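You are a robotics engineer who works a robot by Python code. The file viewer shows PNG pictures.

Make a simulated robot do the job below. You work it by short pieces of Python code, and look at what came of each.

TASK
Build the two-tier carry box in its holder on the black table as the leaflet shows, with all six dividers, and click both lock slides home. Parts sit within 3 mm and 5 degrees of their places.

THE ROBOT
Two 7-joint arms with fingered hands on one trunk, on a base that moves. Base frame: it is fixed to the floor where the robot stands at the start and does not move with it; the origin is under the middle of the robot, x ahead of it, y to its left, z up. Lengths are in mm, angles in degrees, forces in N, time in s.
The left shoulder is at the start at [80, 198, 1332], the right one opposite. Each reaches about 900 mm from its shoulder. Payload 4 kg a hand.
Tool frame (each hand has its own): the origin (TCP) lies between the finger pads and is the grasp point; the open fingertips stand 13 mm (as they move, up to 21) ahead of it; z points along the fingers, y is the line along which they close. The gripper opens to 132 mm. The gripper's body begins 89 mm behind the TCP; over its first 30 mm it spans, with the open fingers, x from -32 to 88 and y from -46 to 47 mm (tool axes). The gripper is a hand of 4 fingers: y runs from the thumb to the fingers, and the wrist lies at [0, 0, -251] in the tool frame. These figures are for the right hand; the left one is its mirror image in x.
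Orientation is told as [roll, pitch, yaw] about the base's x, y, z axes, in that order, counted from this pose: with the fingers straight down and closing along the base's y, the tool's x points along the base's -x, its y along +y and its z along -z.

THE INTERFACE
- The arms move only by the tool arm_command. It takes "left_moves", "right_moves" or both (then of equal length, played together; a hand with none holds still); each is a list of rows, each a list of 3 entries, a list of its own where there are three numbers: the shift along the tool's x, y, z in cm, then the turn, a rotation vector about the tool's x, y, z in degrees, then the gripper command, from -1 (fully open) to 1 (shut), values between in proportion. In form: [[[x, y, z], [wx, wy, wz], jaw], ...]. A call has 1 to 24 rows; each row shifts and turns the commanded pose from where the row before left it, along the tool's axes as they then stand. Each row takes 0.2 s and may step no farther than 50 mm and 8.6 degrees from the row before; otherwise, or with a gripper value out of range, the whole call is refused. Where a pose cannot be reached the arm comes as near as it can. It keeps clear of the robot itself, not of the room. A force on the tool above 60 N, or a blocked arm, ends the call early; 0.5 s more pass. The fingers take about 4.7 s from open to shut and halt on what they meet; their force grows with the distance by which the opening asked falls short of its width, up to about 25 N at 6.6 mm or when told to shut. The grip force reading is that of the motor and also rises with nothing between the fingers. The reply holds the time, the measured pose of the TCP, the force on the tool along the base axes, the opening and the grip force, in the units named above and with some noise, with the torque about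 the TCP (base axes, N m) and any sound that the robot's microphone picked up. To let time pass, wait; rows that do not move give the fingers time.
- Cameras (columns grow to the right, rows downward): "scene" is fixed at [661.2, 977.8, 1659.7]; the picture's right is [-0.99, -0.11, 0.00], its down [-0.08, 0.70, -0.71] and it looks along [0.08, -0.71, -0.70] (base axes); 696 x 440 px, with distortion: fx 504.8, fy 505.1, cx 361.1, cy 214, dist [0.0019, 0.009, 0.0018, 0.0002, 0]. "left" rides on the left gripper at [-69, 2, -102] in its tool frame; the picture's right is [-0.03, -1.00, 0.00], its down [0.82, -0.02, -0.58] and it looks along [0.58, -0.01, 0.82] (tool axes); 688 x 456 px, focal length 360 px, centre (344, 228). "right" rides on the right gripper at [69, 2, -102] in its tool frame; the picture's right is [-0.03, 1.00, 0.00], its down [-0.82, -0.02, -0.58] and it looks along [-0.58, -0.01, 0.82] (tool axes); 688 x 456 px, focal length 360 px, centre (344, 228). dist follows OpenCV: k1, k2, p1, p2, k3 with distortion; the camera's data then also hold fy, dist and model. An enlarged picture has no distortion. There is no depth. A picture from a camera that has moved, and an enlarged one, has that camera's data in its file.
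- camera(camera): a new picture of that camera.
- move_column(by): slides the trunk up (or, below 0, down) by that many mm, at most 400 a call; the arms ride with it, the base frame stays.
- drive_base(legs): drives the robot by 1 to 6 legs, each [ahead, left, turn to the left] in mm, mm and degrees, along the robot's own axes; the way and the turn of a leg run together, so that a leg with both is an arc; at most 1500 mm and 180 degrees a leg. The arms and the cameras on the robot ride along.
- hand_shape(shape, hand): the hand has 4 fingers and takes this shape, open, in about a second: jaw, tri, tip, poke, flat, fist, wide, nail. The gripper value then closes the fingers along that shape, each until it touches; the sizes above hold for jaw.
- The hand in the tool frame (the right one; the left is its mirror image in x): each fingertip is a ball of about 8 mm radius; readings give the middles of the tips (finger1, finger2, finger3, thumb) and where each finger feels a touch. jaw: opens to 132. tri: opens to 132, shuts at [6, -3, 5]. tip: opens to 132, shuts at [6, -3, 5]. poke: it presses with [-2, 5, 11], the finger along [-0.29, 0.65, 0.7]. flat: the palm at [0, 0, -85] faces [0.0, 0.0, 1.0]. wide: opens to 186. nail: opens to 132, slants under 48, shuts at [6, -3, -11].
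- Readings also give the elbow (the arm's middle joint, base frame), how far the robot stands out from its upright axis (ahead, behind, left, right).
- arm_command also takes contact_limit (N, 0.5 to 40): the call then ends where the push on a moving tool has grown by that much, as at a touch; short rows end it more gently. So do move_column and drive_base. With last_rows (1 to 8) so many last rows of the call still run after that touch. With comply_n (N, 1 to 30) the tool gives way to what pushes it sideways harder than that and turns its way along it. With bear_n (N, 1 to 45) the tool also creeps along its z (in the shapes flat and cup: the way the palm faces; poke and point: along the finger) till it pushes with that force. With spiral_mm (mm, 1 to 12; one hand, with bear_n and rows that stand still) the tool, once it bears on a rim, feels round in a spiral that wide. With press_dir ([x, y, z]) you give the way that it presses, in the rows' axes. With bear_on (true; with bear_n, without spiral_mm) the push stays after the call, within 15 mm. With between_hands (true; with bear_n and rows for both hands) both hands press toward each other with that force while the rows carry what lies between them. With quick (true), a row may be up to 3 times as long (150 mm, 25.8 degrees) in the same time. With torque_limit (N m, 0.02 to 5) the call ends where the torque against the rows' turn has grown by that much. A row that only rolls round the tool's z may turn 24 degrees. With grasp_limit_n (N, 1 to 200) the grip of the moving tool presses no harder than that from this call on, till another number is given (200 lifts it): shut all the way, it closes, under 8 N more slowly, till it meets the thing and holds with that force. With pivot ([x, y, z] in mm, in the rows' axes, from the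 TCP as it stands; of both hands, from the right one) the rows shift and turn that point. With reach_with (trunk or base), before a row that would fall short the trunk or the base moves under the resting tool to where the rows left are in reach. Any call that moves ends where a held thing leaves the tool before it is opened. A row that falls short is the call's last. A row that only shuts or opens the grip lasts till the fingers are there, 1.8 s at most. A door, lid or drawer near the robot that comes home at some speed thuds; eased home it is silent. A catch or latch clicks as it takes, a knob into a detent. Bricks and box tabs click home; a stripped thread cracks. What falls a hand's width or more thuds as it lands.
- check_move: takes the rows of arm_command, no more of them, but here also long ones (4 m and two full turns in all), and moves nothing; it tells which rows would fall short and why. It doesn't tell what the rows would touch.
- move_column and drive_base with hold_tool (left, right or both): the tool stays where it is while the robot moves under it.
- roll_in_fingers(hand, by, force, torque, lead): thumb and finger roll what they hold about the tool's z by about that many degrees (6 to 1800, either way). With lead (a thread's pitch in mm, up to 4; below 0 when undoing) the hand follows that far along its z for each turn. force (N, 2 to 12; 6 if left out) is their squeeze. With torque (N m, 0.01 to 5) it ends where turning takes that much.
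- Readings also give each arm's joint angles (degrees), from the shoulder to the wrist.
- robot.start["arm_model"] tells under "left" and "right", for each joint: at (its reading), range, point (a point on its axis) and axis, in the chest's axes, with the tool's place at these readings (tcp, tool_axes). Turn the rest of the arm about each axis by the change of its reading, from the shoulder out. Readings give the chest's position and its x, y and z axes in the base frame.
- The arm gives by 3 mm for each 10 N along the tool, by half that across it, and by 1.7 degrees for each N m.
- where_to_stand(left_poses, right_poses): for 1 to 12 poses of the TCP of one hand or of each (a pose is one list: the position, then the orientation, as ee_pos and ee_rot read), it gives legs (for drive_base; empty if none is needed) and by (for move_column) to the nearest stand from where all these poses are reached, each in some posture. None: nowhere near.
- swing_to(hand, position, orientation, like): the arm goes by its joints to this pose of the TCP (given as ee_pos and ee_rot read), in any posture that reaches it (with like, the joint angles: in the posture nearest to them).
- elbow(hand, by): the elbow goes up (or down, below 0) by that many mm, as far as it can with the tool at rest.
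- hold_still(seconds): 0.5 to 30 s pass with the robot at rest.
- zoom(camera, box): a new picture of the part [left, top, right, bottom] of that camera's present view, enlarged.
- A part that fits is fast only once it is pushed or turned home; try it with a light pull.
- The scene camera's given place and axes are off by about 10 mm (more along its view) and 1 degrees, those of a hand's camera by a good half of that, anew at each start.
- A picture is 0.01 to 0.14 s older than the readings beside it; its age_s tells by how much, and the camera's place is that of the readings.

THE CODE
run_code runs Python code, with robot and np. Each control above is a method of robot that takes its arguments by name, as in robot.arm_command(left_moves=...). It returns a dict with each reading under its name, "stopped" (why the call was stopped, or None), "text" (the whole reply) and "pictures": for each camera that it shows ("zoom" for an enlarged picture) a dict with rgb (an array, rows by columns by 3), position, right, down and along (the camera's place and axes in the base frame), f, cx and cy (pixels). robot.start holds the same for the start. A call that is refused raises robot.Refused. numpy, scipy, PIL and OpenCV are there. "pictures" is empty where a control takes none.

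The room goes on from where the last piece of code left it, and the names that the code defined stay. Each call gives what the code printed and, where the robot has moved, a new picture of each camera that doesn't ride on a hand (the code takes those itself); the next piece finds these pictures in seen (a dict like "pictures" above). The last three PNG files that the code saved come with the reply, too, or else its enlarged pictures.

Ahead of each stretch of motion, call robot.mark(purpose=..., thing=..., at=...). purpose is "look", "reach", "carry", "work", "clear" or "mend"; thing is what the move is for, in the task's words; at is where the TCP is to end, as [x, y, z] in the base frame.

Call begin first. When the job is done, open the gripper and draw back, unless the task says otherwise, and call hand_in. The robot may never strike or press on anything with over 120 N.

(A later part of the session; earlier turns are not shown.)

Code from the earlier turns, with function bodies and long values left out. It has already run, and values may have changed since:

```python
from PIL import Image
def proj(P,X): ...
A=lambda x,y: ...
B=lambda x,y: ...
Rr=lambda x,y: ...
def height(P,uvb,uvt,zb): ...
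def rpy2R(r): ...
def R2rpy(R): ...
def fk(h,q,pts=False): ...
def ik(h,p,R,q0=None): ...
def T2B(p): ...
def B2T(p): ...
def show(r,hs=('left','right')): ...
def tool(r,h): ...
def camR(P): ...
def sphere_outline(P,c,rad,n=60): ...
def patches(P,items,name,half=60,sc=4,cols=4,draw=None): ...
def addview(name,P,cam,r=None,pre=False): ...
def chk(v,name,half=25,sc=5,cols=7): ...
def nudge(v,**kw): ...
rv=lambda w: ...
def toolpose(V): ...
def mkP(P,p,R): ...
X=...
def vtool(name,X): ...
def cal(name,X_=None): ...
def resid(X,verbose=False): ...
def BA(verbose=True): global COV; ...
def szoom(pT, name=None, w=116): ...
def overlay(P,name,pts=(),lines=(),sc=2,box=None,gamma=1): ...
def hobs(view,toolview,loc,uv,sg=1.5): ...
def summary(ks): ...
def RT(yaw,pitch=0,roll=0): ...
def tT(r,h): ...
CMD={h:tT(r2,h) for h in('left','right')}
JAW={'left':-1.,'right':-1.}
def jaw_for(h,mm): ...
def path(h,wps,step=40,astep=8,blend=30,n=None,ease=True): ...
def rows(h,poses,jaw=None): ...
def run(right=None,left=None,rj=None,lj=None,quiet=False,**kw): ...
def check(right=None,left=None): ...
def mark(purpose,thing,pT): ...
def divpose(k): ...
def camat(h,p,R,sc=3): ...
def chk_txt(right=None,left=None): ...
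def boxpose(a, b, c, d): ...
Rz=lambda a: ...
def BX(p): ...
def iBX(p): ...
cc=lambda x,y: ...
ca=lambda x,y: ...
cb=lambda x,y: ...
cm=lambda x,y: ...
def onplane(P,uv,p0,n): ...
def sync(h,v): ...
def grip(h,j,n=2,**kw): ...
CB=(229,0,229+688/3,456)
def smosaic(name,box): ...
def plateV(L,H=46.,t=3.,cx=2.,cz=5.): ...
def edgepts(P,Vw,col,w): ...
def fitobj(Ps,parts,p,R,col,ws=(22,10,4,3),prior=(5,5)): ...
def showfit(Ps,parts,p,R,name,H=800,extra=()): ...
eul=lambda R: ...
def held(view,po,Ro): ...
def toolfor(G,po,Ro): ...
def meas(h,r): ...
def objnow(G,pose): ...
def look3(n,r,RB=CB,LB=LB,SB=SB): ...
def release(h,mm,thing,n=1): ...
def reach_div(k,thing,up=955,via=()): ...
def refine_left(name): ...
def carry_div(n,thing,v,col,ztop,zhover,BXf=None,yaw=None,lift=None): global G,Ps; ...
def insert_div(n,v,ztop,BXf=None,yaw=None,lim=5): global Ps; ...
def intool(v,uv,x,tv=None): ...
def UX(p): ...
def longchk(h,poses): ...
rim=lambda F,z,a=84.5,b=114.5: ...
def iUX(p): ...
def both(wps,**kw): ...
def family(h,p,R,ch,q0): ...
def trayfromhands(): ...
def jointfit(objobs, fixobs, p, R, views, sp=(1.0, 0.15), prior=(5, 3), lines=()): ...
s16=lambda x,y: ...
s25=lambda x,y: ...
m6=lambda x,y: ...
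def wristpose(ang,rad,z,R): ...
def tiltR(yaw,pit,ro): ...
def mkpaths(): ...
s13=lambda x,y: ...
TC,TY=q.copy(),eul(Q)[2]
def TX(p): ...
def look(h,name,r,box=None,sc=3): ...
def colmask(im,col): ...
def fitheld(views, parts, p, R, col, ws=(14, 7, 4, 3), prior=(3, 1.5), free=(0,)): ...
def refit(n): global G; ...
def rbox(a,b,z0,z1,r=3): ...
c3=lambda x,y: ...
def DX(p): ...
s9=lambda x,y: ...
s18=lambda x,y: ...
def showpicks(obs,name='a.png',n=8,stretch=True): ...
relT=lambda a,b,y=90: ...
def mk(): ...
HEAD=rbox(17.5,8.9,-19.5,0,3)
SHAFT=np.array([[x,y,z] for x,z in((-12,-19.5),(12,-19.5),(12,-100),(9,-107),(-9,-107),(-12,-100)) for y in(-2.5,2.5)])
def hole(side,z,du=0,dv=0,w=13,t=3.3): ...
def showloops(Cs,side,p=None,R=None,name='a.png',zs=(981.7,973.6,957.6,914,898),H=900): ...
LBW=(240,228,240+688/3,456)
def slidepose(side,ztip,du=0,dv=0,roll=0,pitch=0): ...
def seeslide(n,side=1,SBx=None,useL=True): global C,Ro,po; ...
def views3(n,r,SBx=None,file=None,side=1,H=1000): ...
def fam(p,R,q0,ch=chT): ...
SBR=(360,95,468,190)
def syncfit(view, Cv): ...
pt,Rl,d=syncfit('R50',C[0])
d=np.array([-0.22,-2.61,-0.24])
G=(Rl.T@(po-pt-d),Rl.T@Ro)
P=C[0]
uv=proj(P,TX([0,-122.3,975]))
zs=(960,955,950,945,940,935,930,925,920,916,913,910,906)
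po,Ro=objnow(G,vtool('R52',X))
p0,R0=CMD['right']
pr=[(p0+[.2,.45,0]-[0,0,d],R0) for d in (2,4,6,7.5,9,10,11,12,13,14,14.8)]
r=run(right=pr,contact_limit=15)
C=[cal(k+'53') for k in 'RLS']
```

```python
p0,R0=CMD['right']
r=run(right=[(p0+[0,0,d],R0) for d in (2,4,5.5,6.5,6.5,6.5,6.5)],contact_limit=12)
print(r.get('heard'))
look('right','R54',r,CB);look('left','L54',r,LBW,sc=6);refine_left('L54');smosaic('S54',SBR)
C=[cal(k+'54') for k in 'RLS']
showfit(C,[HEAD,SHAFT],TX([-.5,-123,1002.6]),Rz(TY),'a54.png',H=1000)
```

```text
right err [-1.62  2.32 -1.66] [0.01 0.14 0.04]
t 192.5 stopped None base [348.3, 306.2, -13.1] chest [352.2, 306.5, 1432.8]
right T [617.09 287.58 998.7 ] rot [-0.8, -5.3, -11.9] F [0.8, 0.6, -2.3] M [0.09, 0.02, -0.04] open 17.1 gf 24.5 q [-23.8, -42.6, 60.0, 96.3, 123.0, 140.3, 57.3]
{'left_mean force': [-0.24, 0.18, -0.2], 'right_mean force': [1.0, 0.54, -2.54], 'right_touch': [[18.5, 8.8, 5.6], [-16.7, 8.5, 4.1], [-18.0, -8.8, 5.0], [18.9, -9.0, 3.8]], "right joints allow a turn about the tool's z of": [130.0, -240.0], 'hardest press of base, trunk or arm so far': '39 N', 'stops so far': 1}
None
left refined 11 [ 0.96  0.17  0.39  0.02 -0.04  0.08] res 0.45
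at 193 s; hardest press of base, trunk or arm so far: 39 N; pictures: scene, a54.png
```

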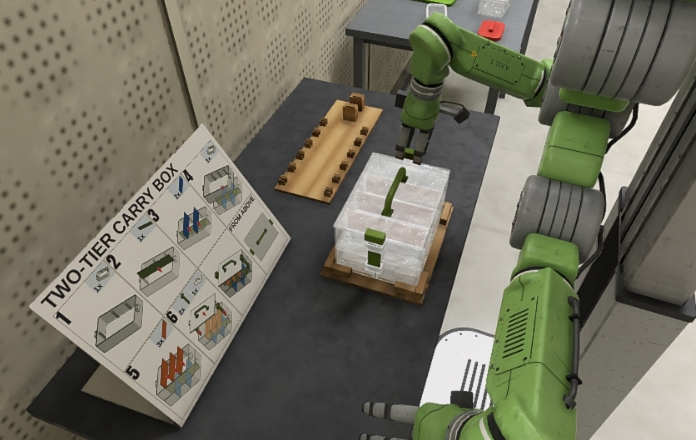

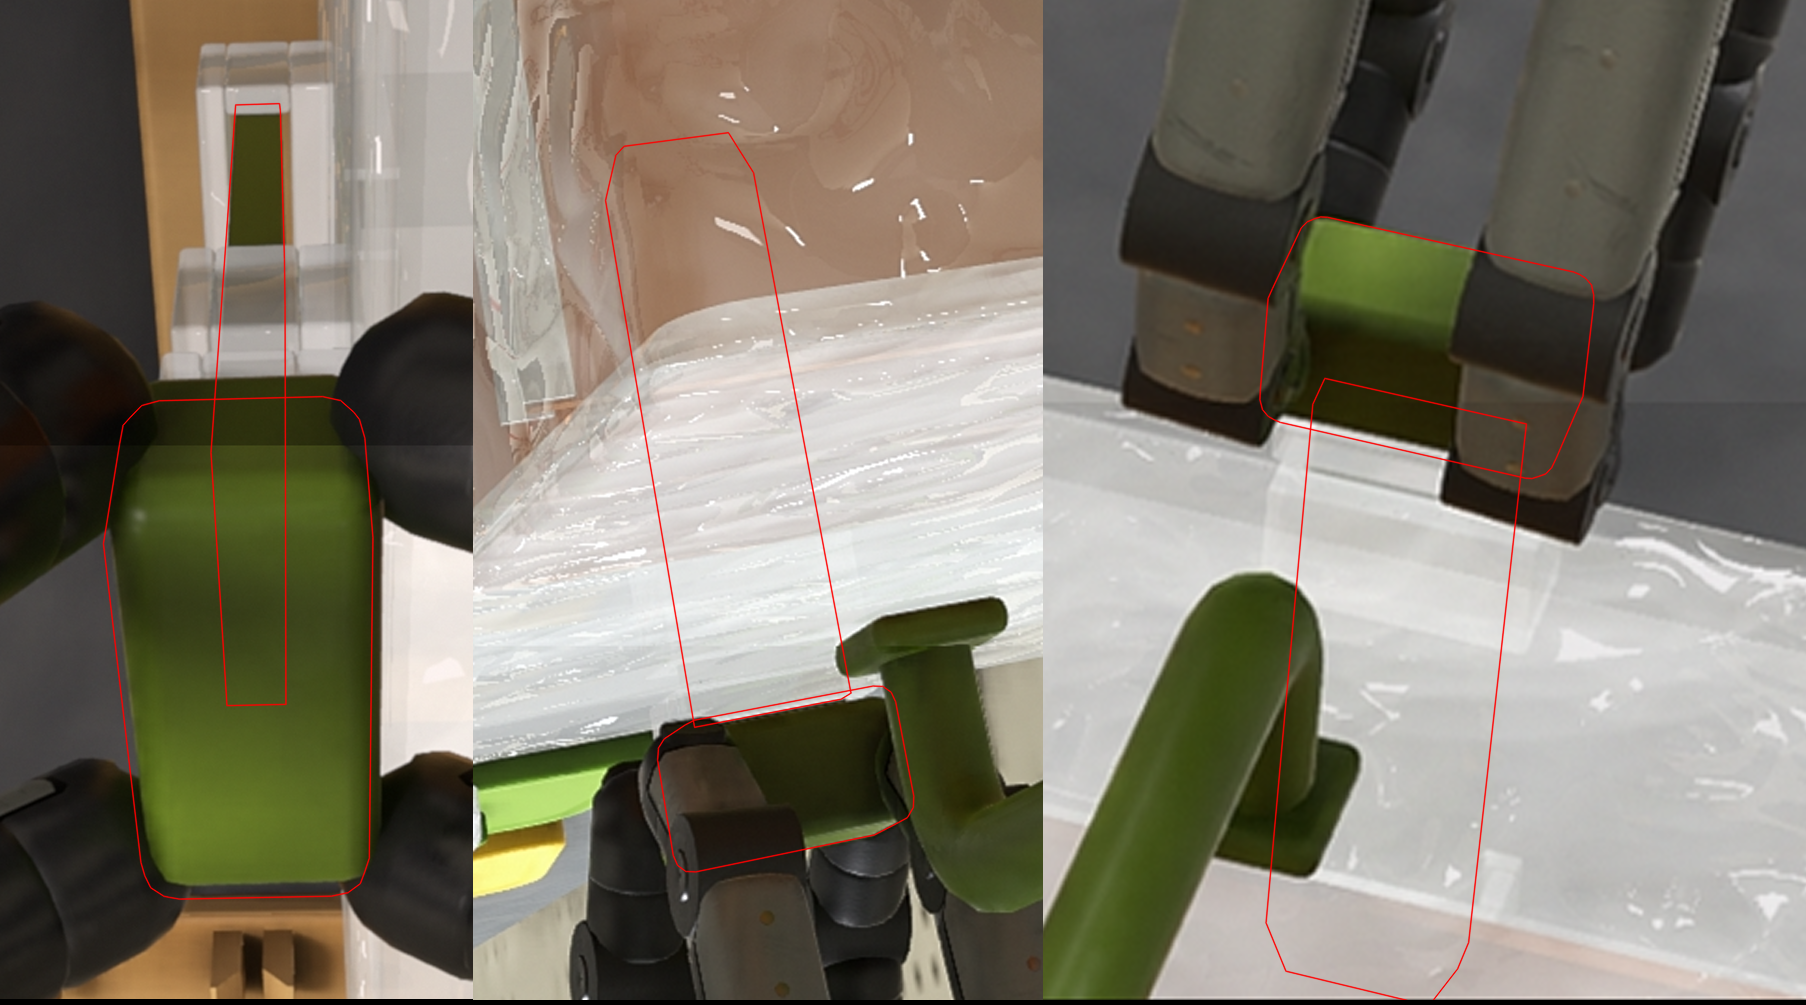

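```python
p0,R0=CMD['right']
end=np.array([668,258,1085.])
mark('clear','right lock slide',end)
r=run(right=[(p0-[0,0,1.1],R0),(p0-[0,0,2.1],R0)],quiet=True);print(r['right_force'])
r=grip('right',jaw_for('right',27),n=1,quiet=True);print(r['right_opening'],r['right_force'],r.get('right_touch'))
assert r['right_opening']>22
CMD['right']=meas('right',r);p0=CMD['right'][0]
pr=path('right',[(p0+[0,0,50],None),(end,None)],step=18,blend=22)
assert chk_txt(pr)==['every row is in reach']
js=[JAW['right']]*2+[-1.]*(len(pr)-2)
r=run(right=pr,rj=js)
print(r.get('heard'))
look('right','R55',r,(120,0,120+688*2/3,456));look('left','L55',r,LBW,sc=6);refine_left('L55');smosaic('S55',(305,125,470,315))
for k in 'RLS': Image.fromarray(cal(k+'55')['rgb']).save(k+'55.png')
```

```text
[0.3, -1.3, 0.0]
26.5 [-0.3, -0.6, 0.6] [[22.9, 16.8, 12.9], None, None, None]
right err [0.77 0.07 0.4 ] [ 0.02 -0.02  0.15]
t 197.2 stopped None base [348.3, 306.2, -13.1] chest [352.1, 306.5, 1432.9]
right T [ 668.77  258.07 1085.4 ] rot [-0.8, -5.3, -11.6] F [-1.2, 0.3, -0.4] M [0.0, -0.04, -0.01] open 131.9 gf 0.1 q [-15.0, -44.1, 85.5, 79.2, 111.2, 155.6, 36.0]
{"right joints allow a turn about the tool's z of": [140.0, -210.0], 'hardest press of base, trunk or arm so far': '39 N', 'stops so far': 1}
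None
left refined 10 [0.85 0.07 1.54 0.05 0.04 0.  ] res 0.60
at 197 s; hardest press of base, trunk or arm so far: 39 N; pictures: scene, R55.png, L55.png, S55.png
```

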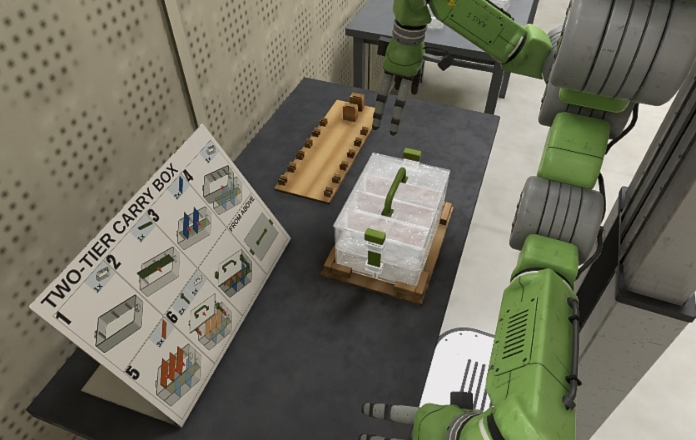

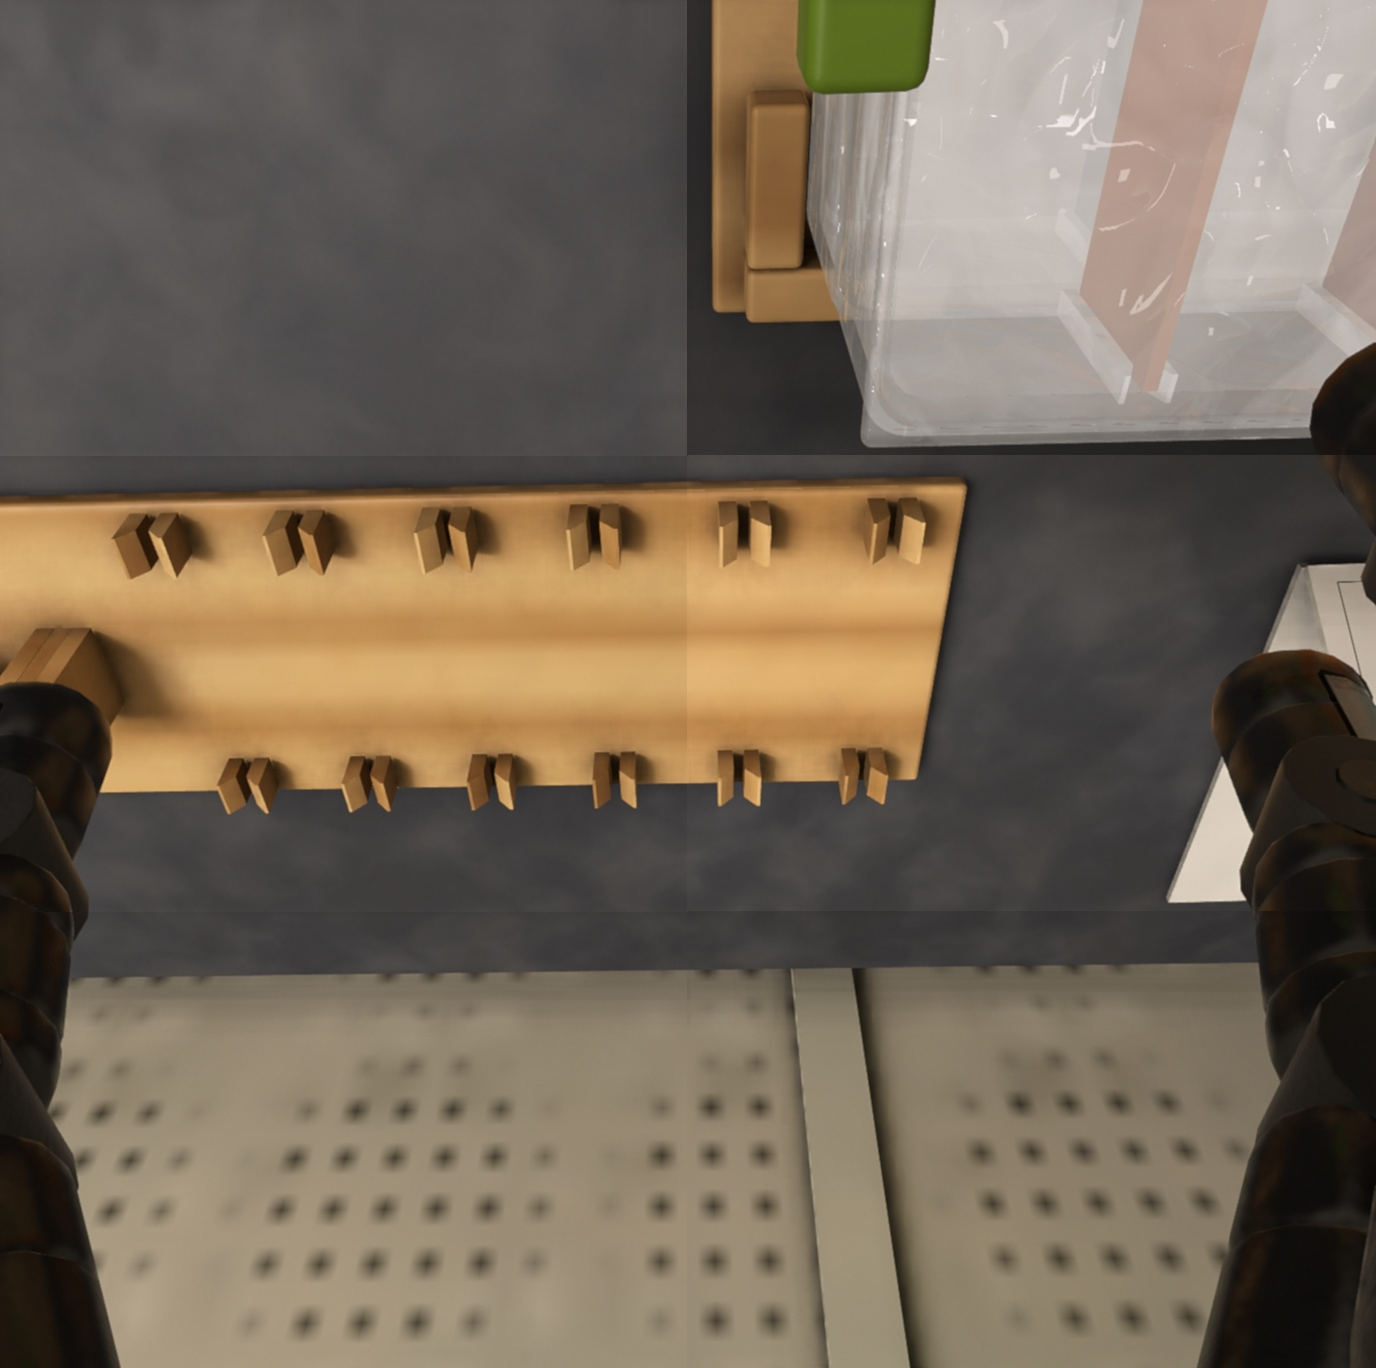

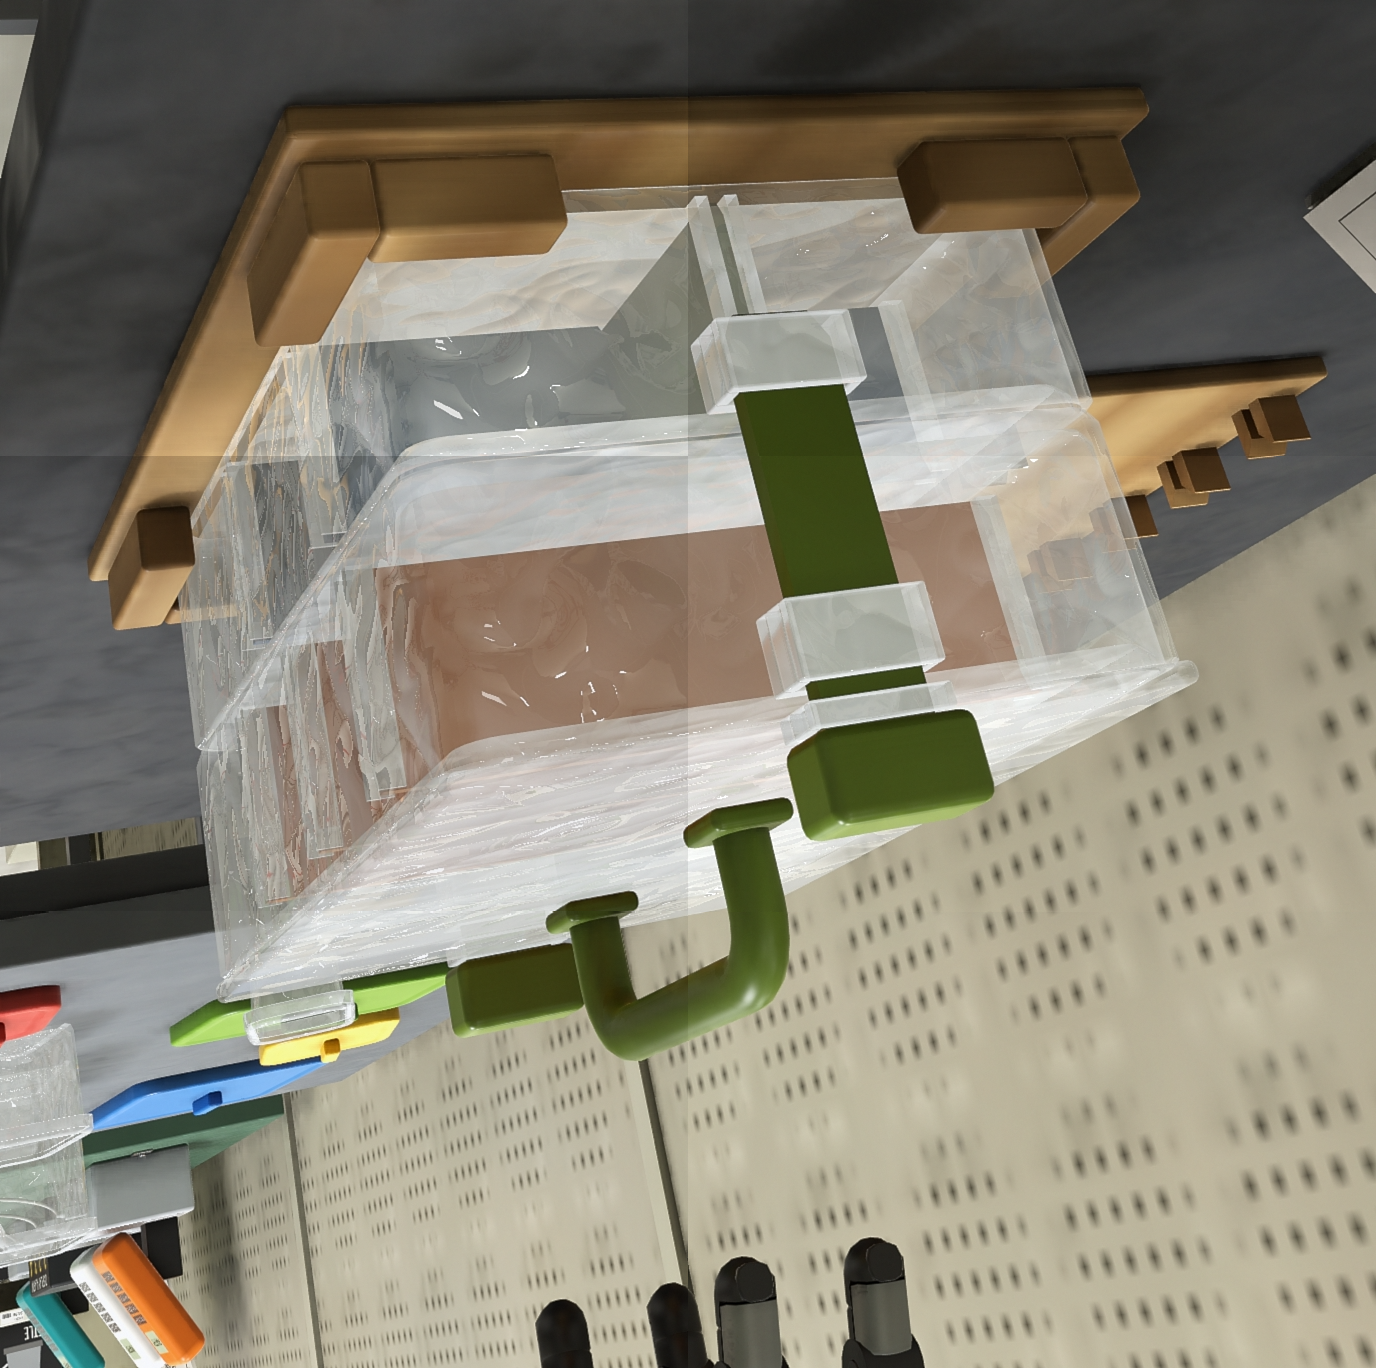

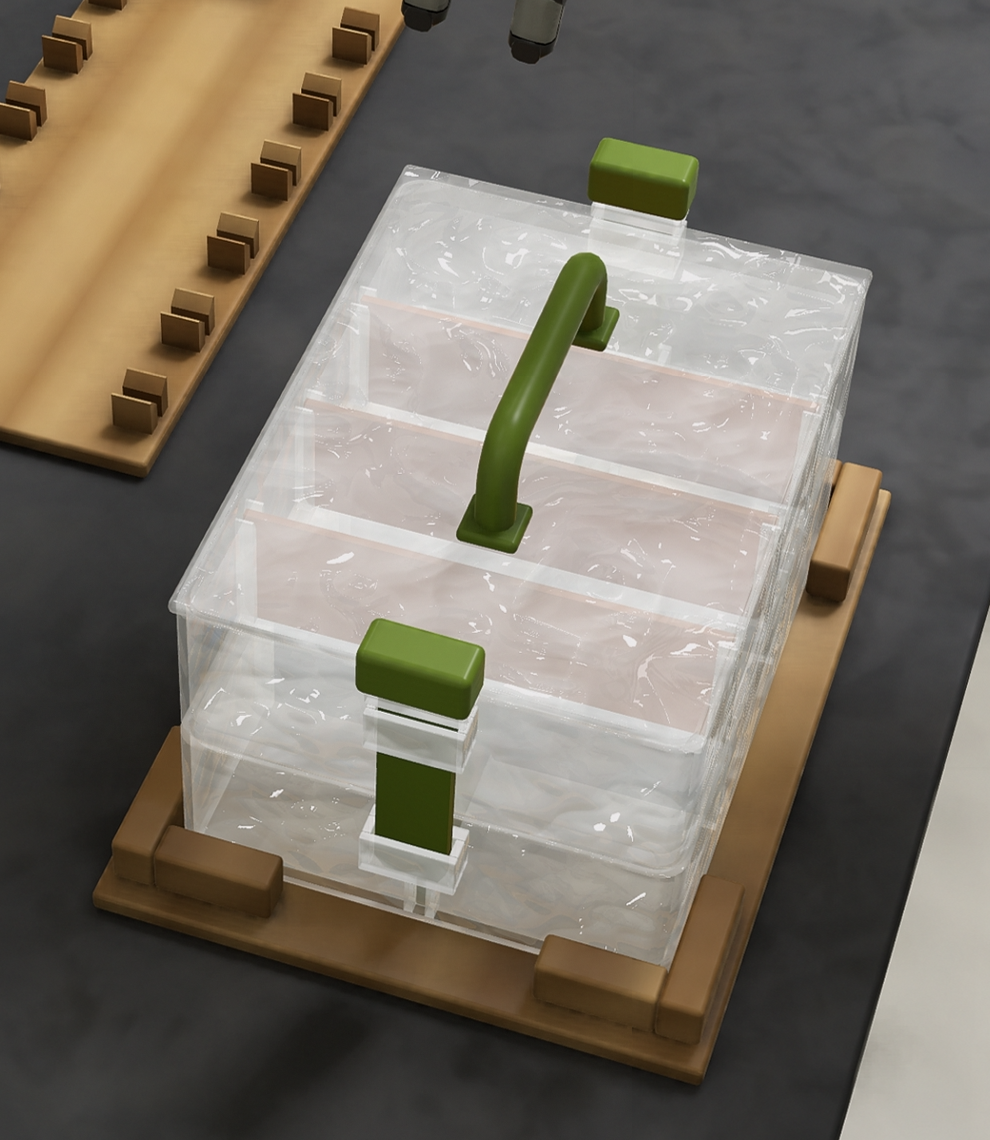

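```python
for side in (1,-1):
    q,Q,Cq=fitheld(['L55','S55'],[HEAD],TX([-.5,side*122.3-.8,1002.4]),Rz(TY),'g',free=())
    print(side,relT(q,Q,0))
z=robot.zoom(camera='scene',box=[20,115,300,430])['pictures']['zoom']['rgb']
P=smosaic('LF',(20,115,300,430));Image.fromarray(P['rgb']).rotate(-46,expand=True,resample=Image.BICUBIC).resize((1500,1500)).save('leaf_final.png')
```

```text
n [47, 50] med res 0.73 dx [-1.3   3.47  1.2  -7.79 -0.68 -0.11]
1 (array([  -1.71,  125.01, 1003.6 ]), array([-7.8 , -0.48, -0.08]))
n [12, 30] med res 0.84 dx [-0.5  -2.68 -1.18 10.13  2.59 -2.62]
-1 (array([  -1.07, -125.76, 1001.22]), array([10.15,  2.54, -2.41]))
at 197 s; hardest press of base, trunk or arm so far: 39 N; pictures: leaf_final.png
```

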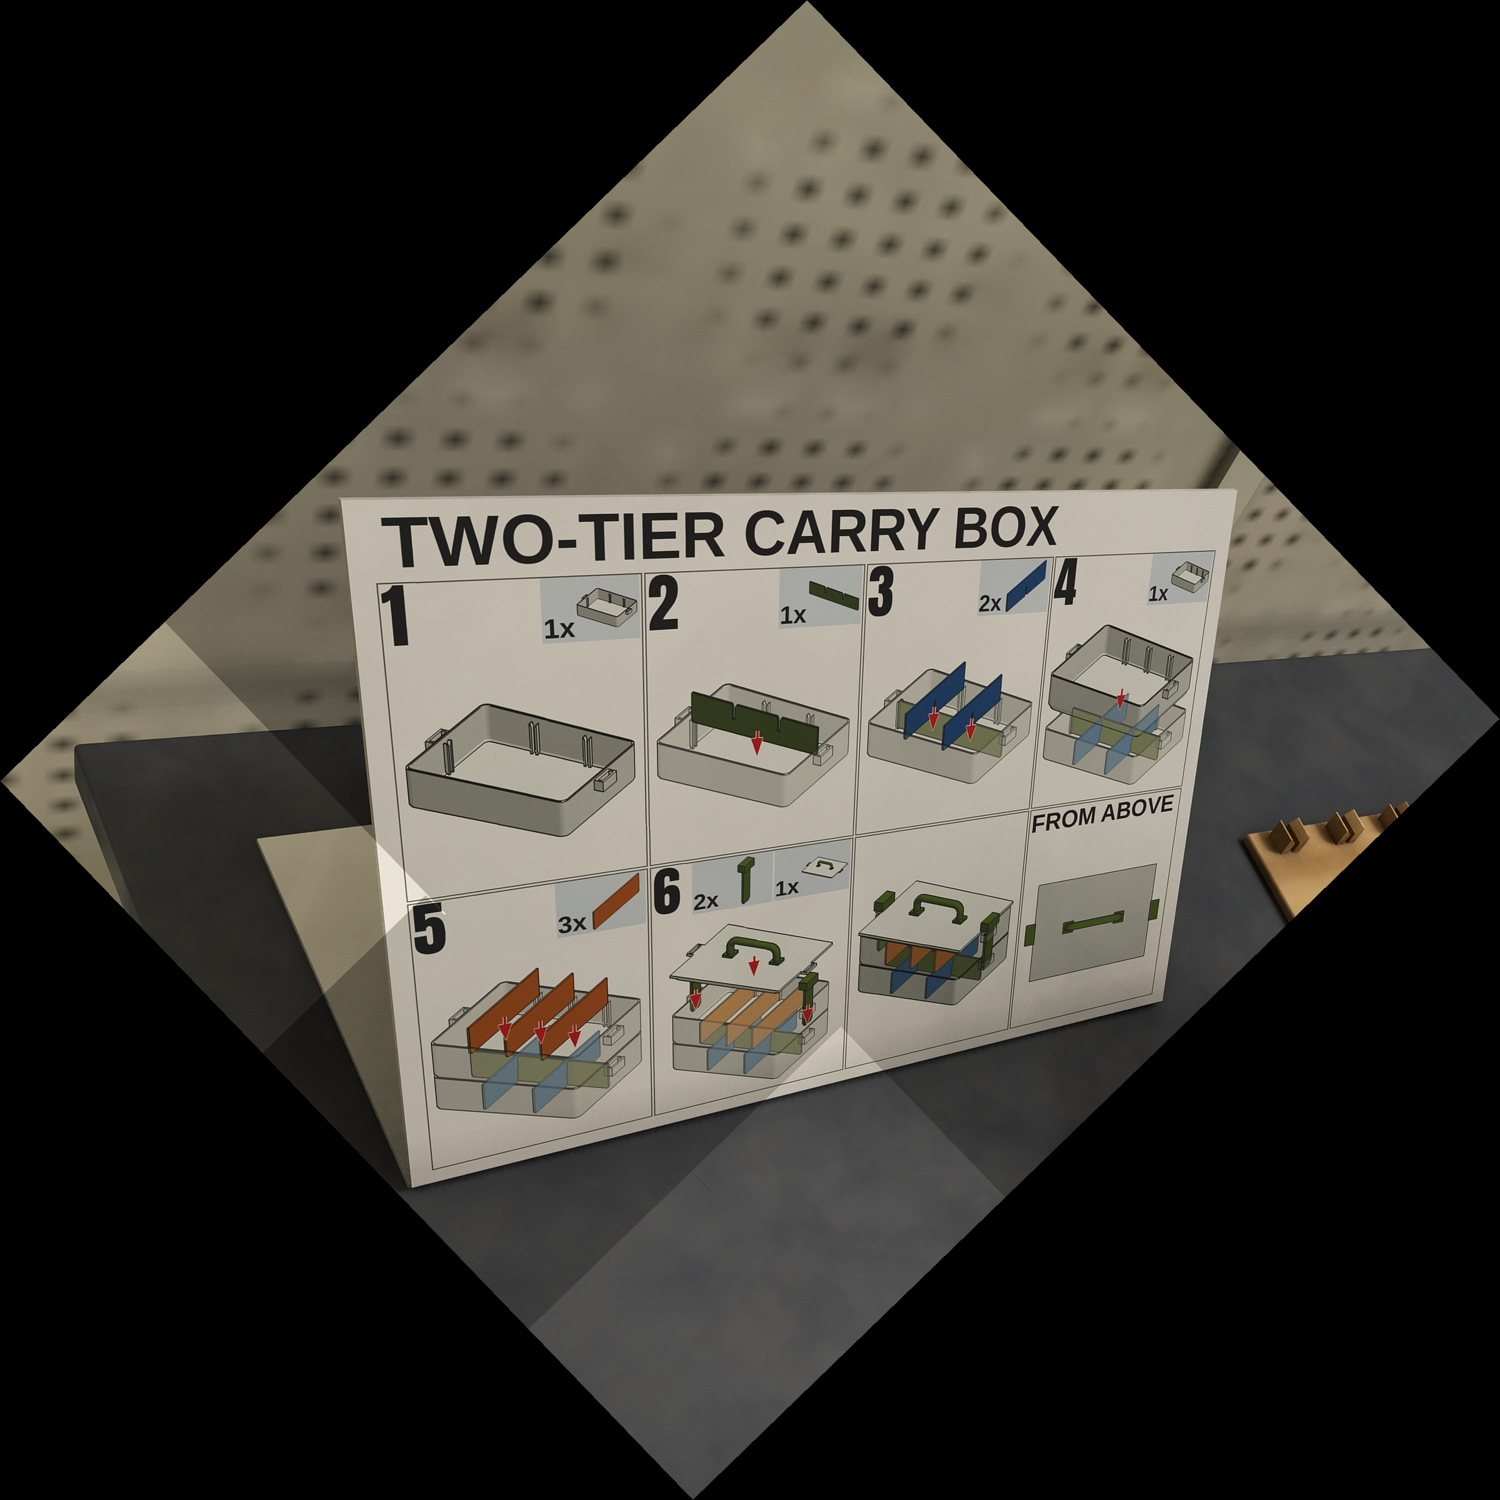

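View /workdir/runs/start0/leaf_final.png

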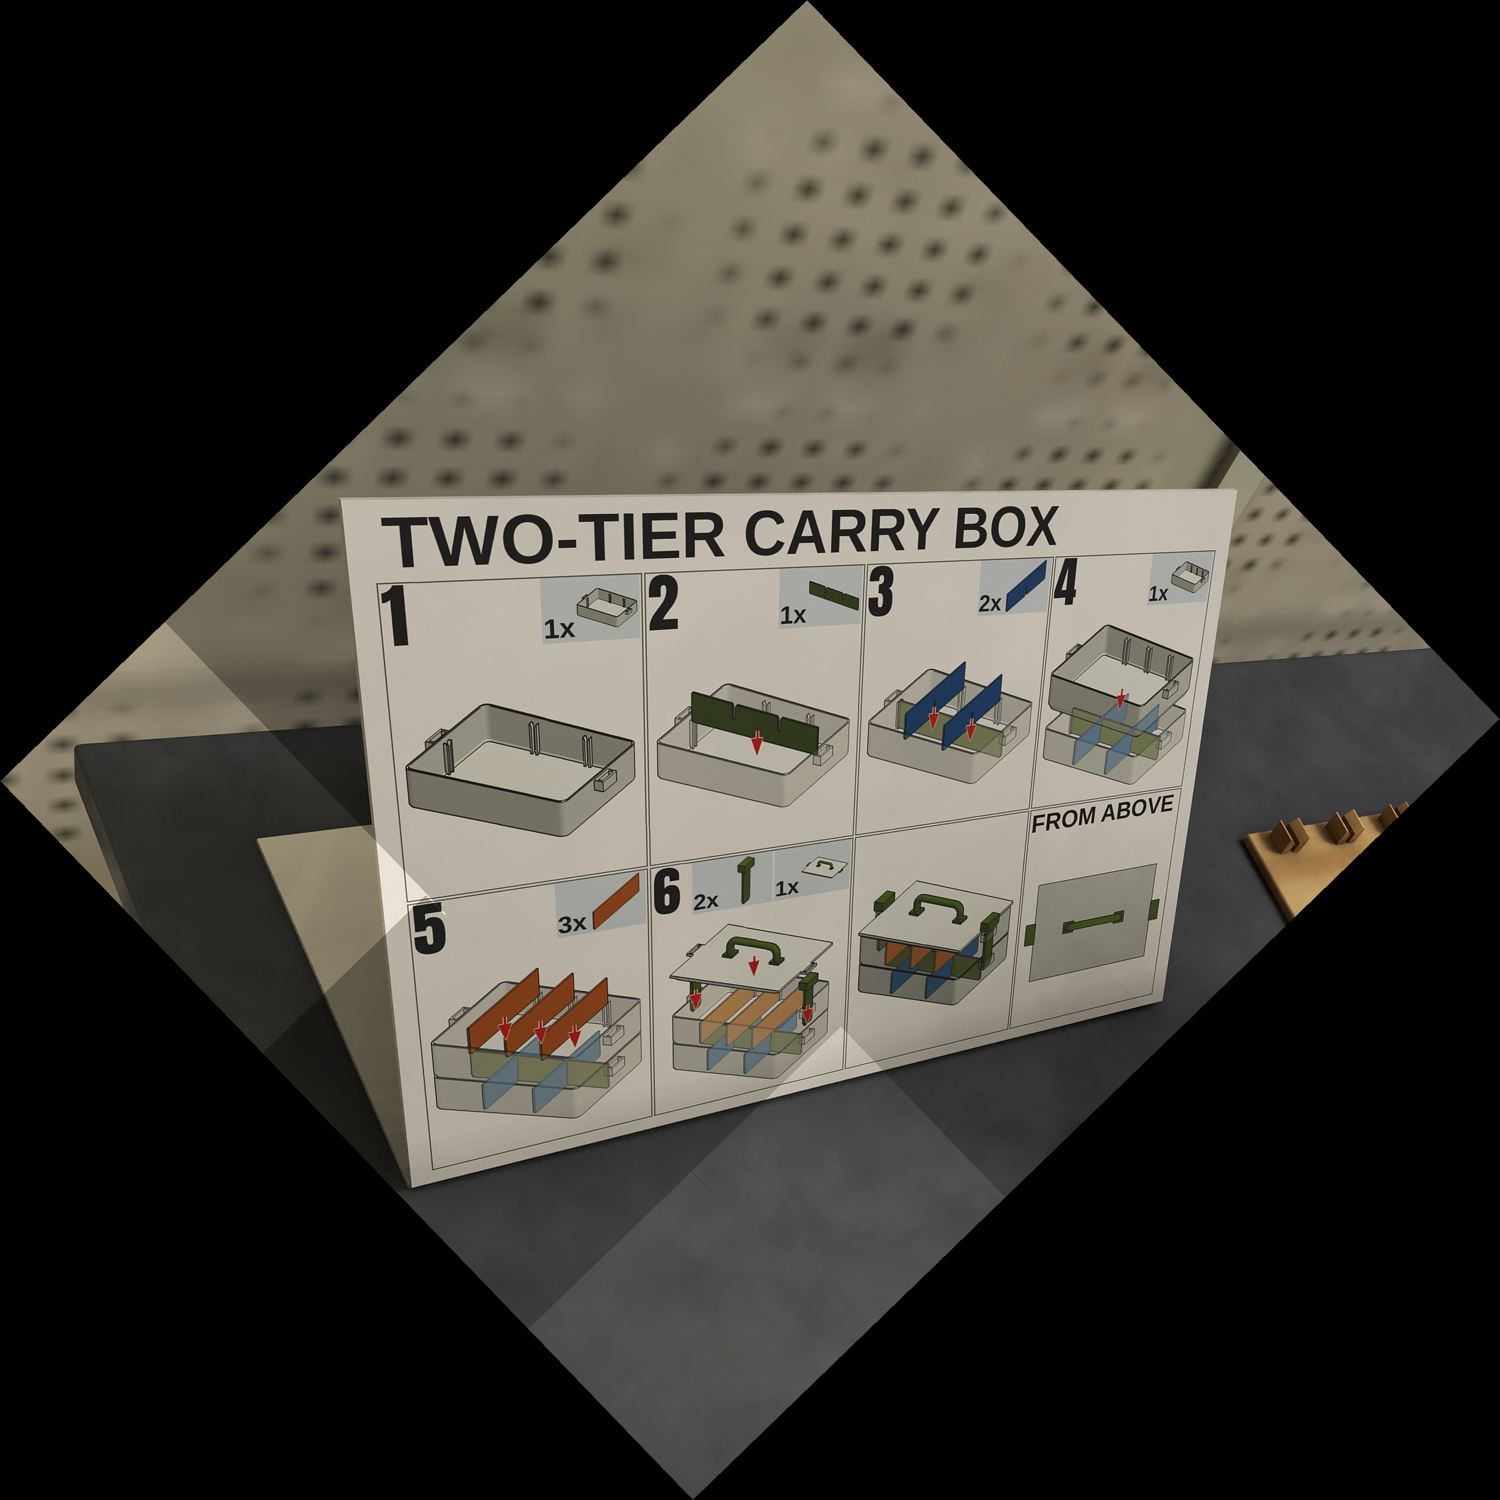

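```python
H2=HEAD.copy();H2[H2[:,2]<-10,2]+=1.5;H2[:,0]*=18/17.5
q,Q,Cq=fitheld(['L55','S55'],[H2,SHAFT],TX([-.8,122,1002.4]),Rz(TY),'g',ws=(6,4,3),free=())
print('left',relT(q,Q,0));showfit(Cq,[H2,SHAFT],q,Q,'fl.png',H=800)
q,Q,Cq=fitheld(['R55','L55','S55'],[H2],TX([-1,-123.3,1002.2]),Rz(TY),'g',ws=(8,4,3))
print('right',relT(q,Q,0));showfit(Cq,[H2],q,Q,'fr.png',H=500)
```

```text
n [52, 46, 50, 23] med res 0.27 dx [-0.36  0.45 -0.87 -0.58 -0.44 -0.49]
left (array([  -1.15,  122.46, 1001.53]), array([-0.59, -0.42, -0.49]))
n [39, 23, 31] med res 0.27 dx [ 0.17 -1.76 -2.37 -2.15 -0.74  0.25 -0.72 -3.03 -0.48 -0.01  0.    0.01]
right (array([  -0.88, -125.07,  999.83]), array([-2.17, -0.68,  0.26]))
at 197 s; hardest press of base, trunk or arm so far: 39 N; pictures: fl.png
```

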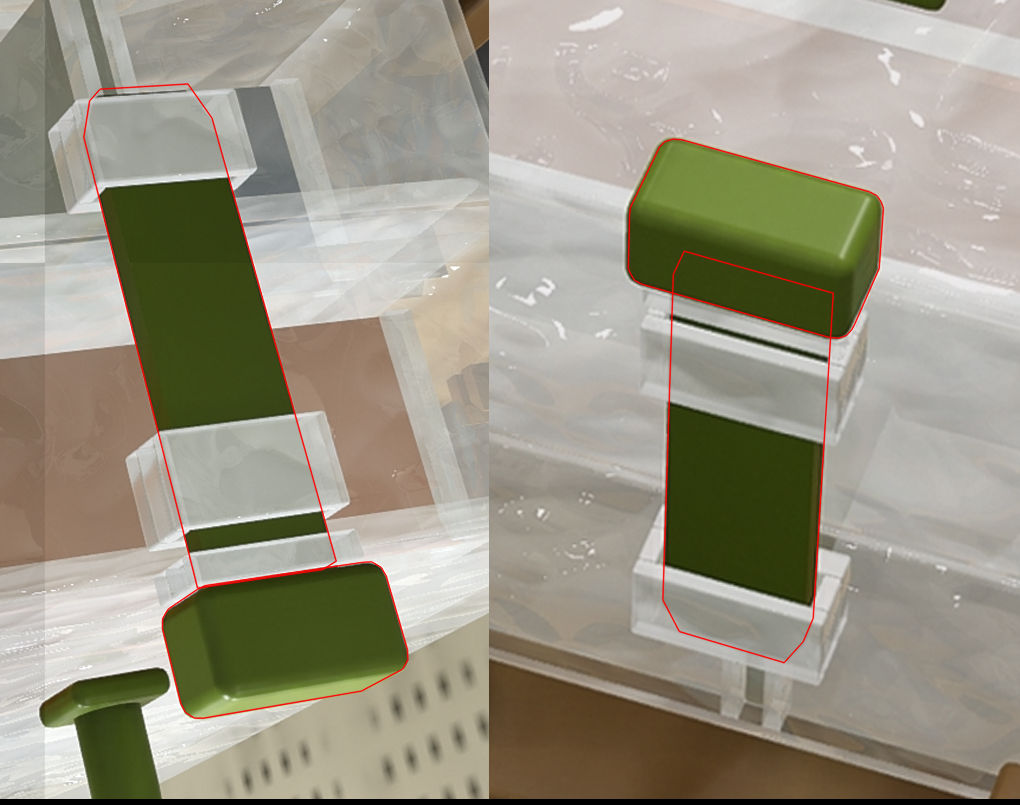

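View /workdir/runs/start0/fr.png

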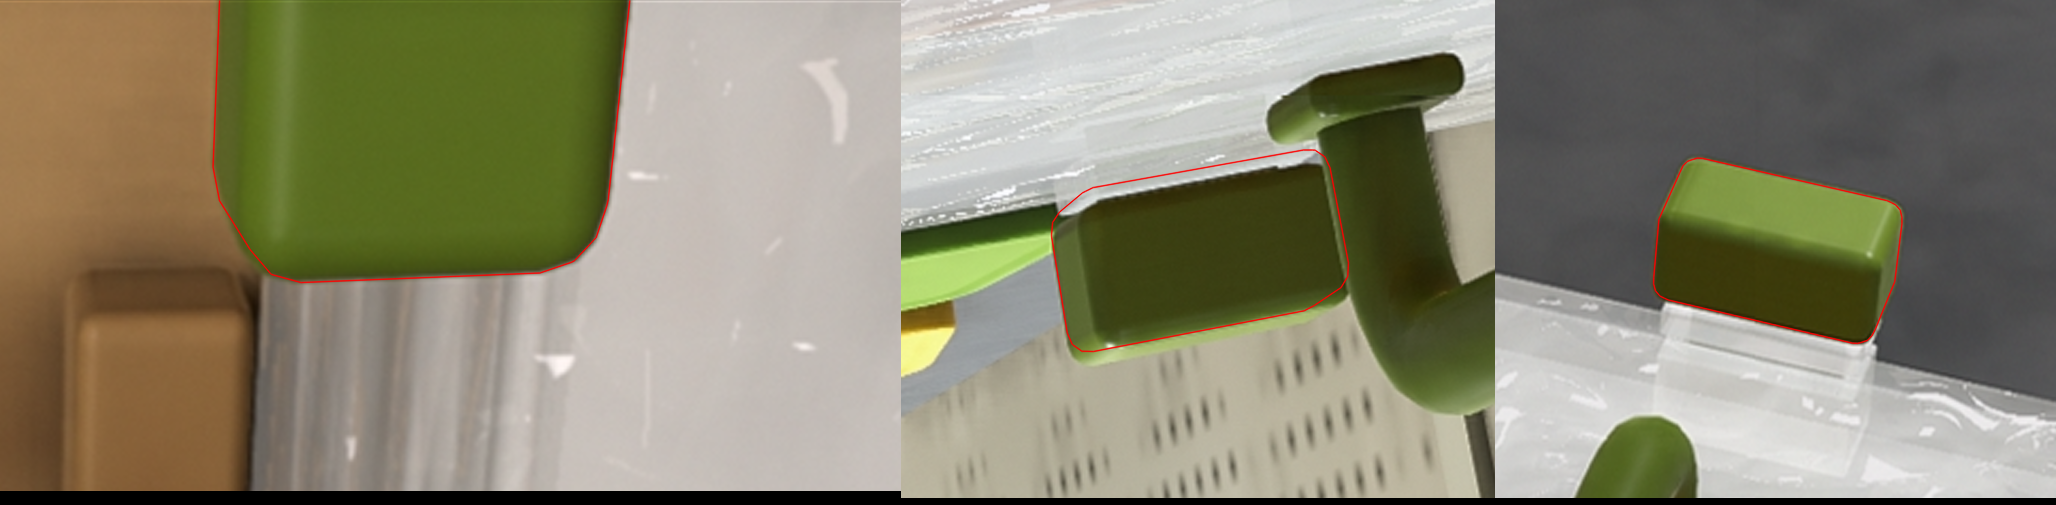

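Request:
hand_in()

```text
Handed in.
```

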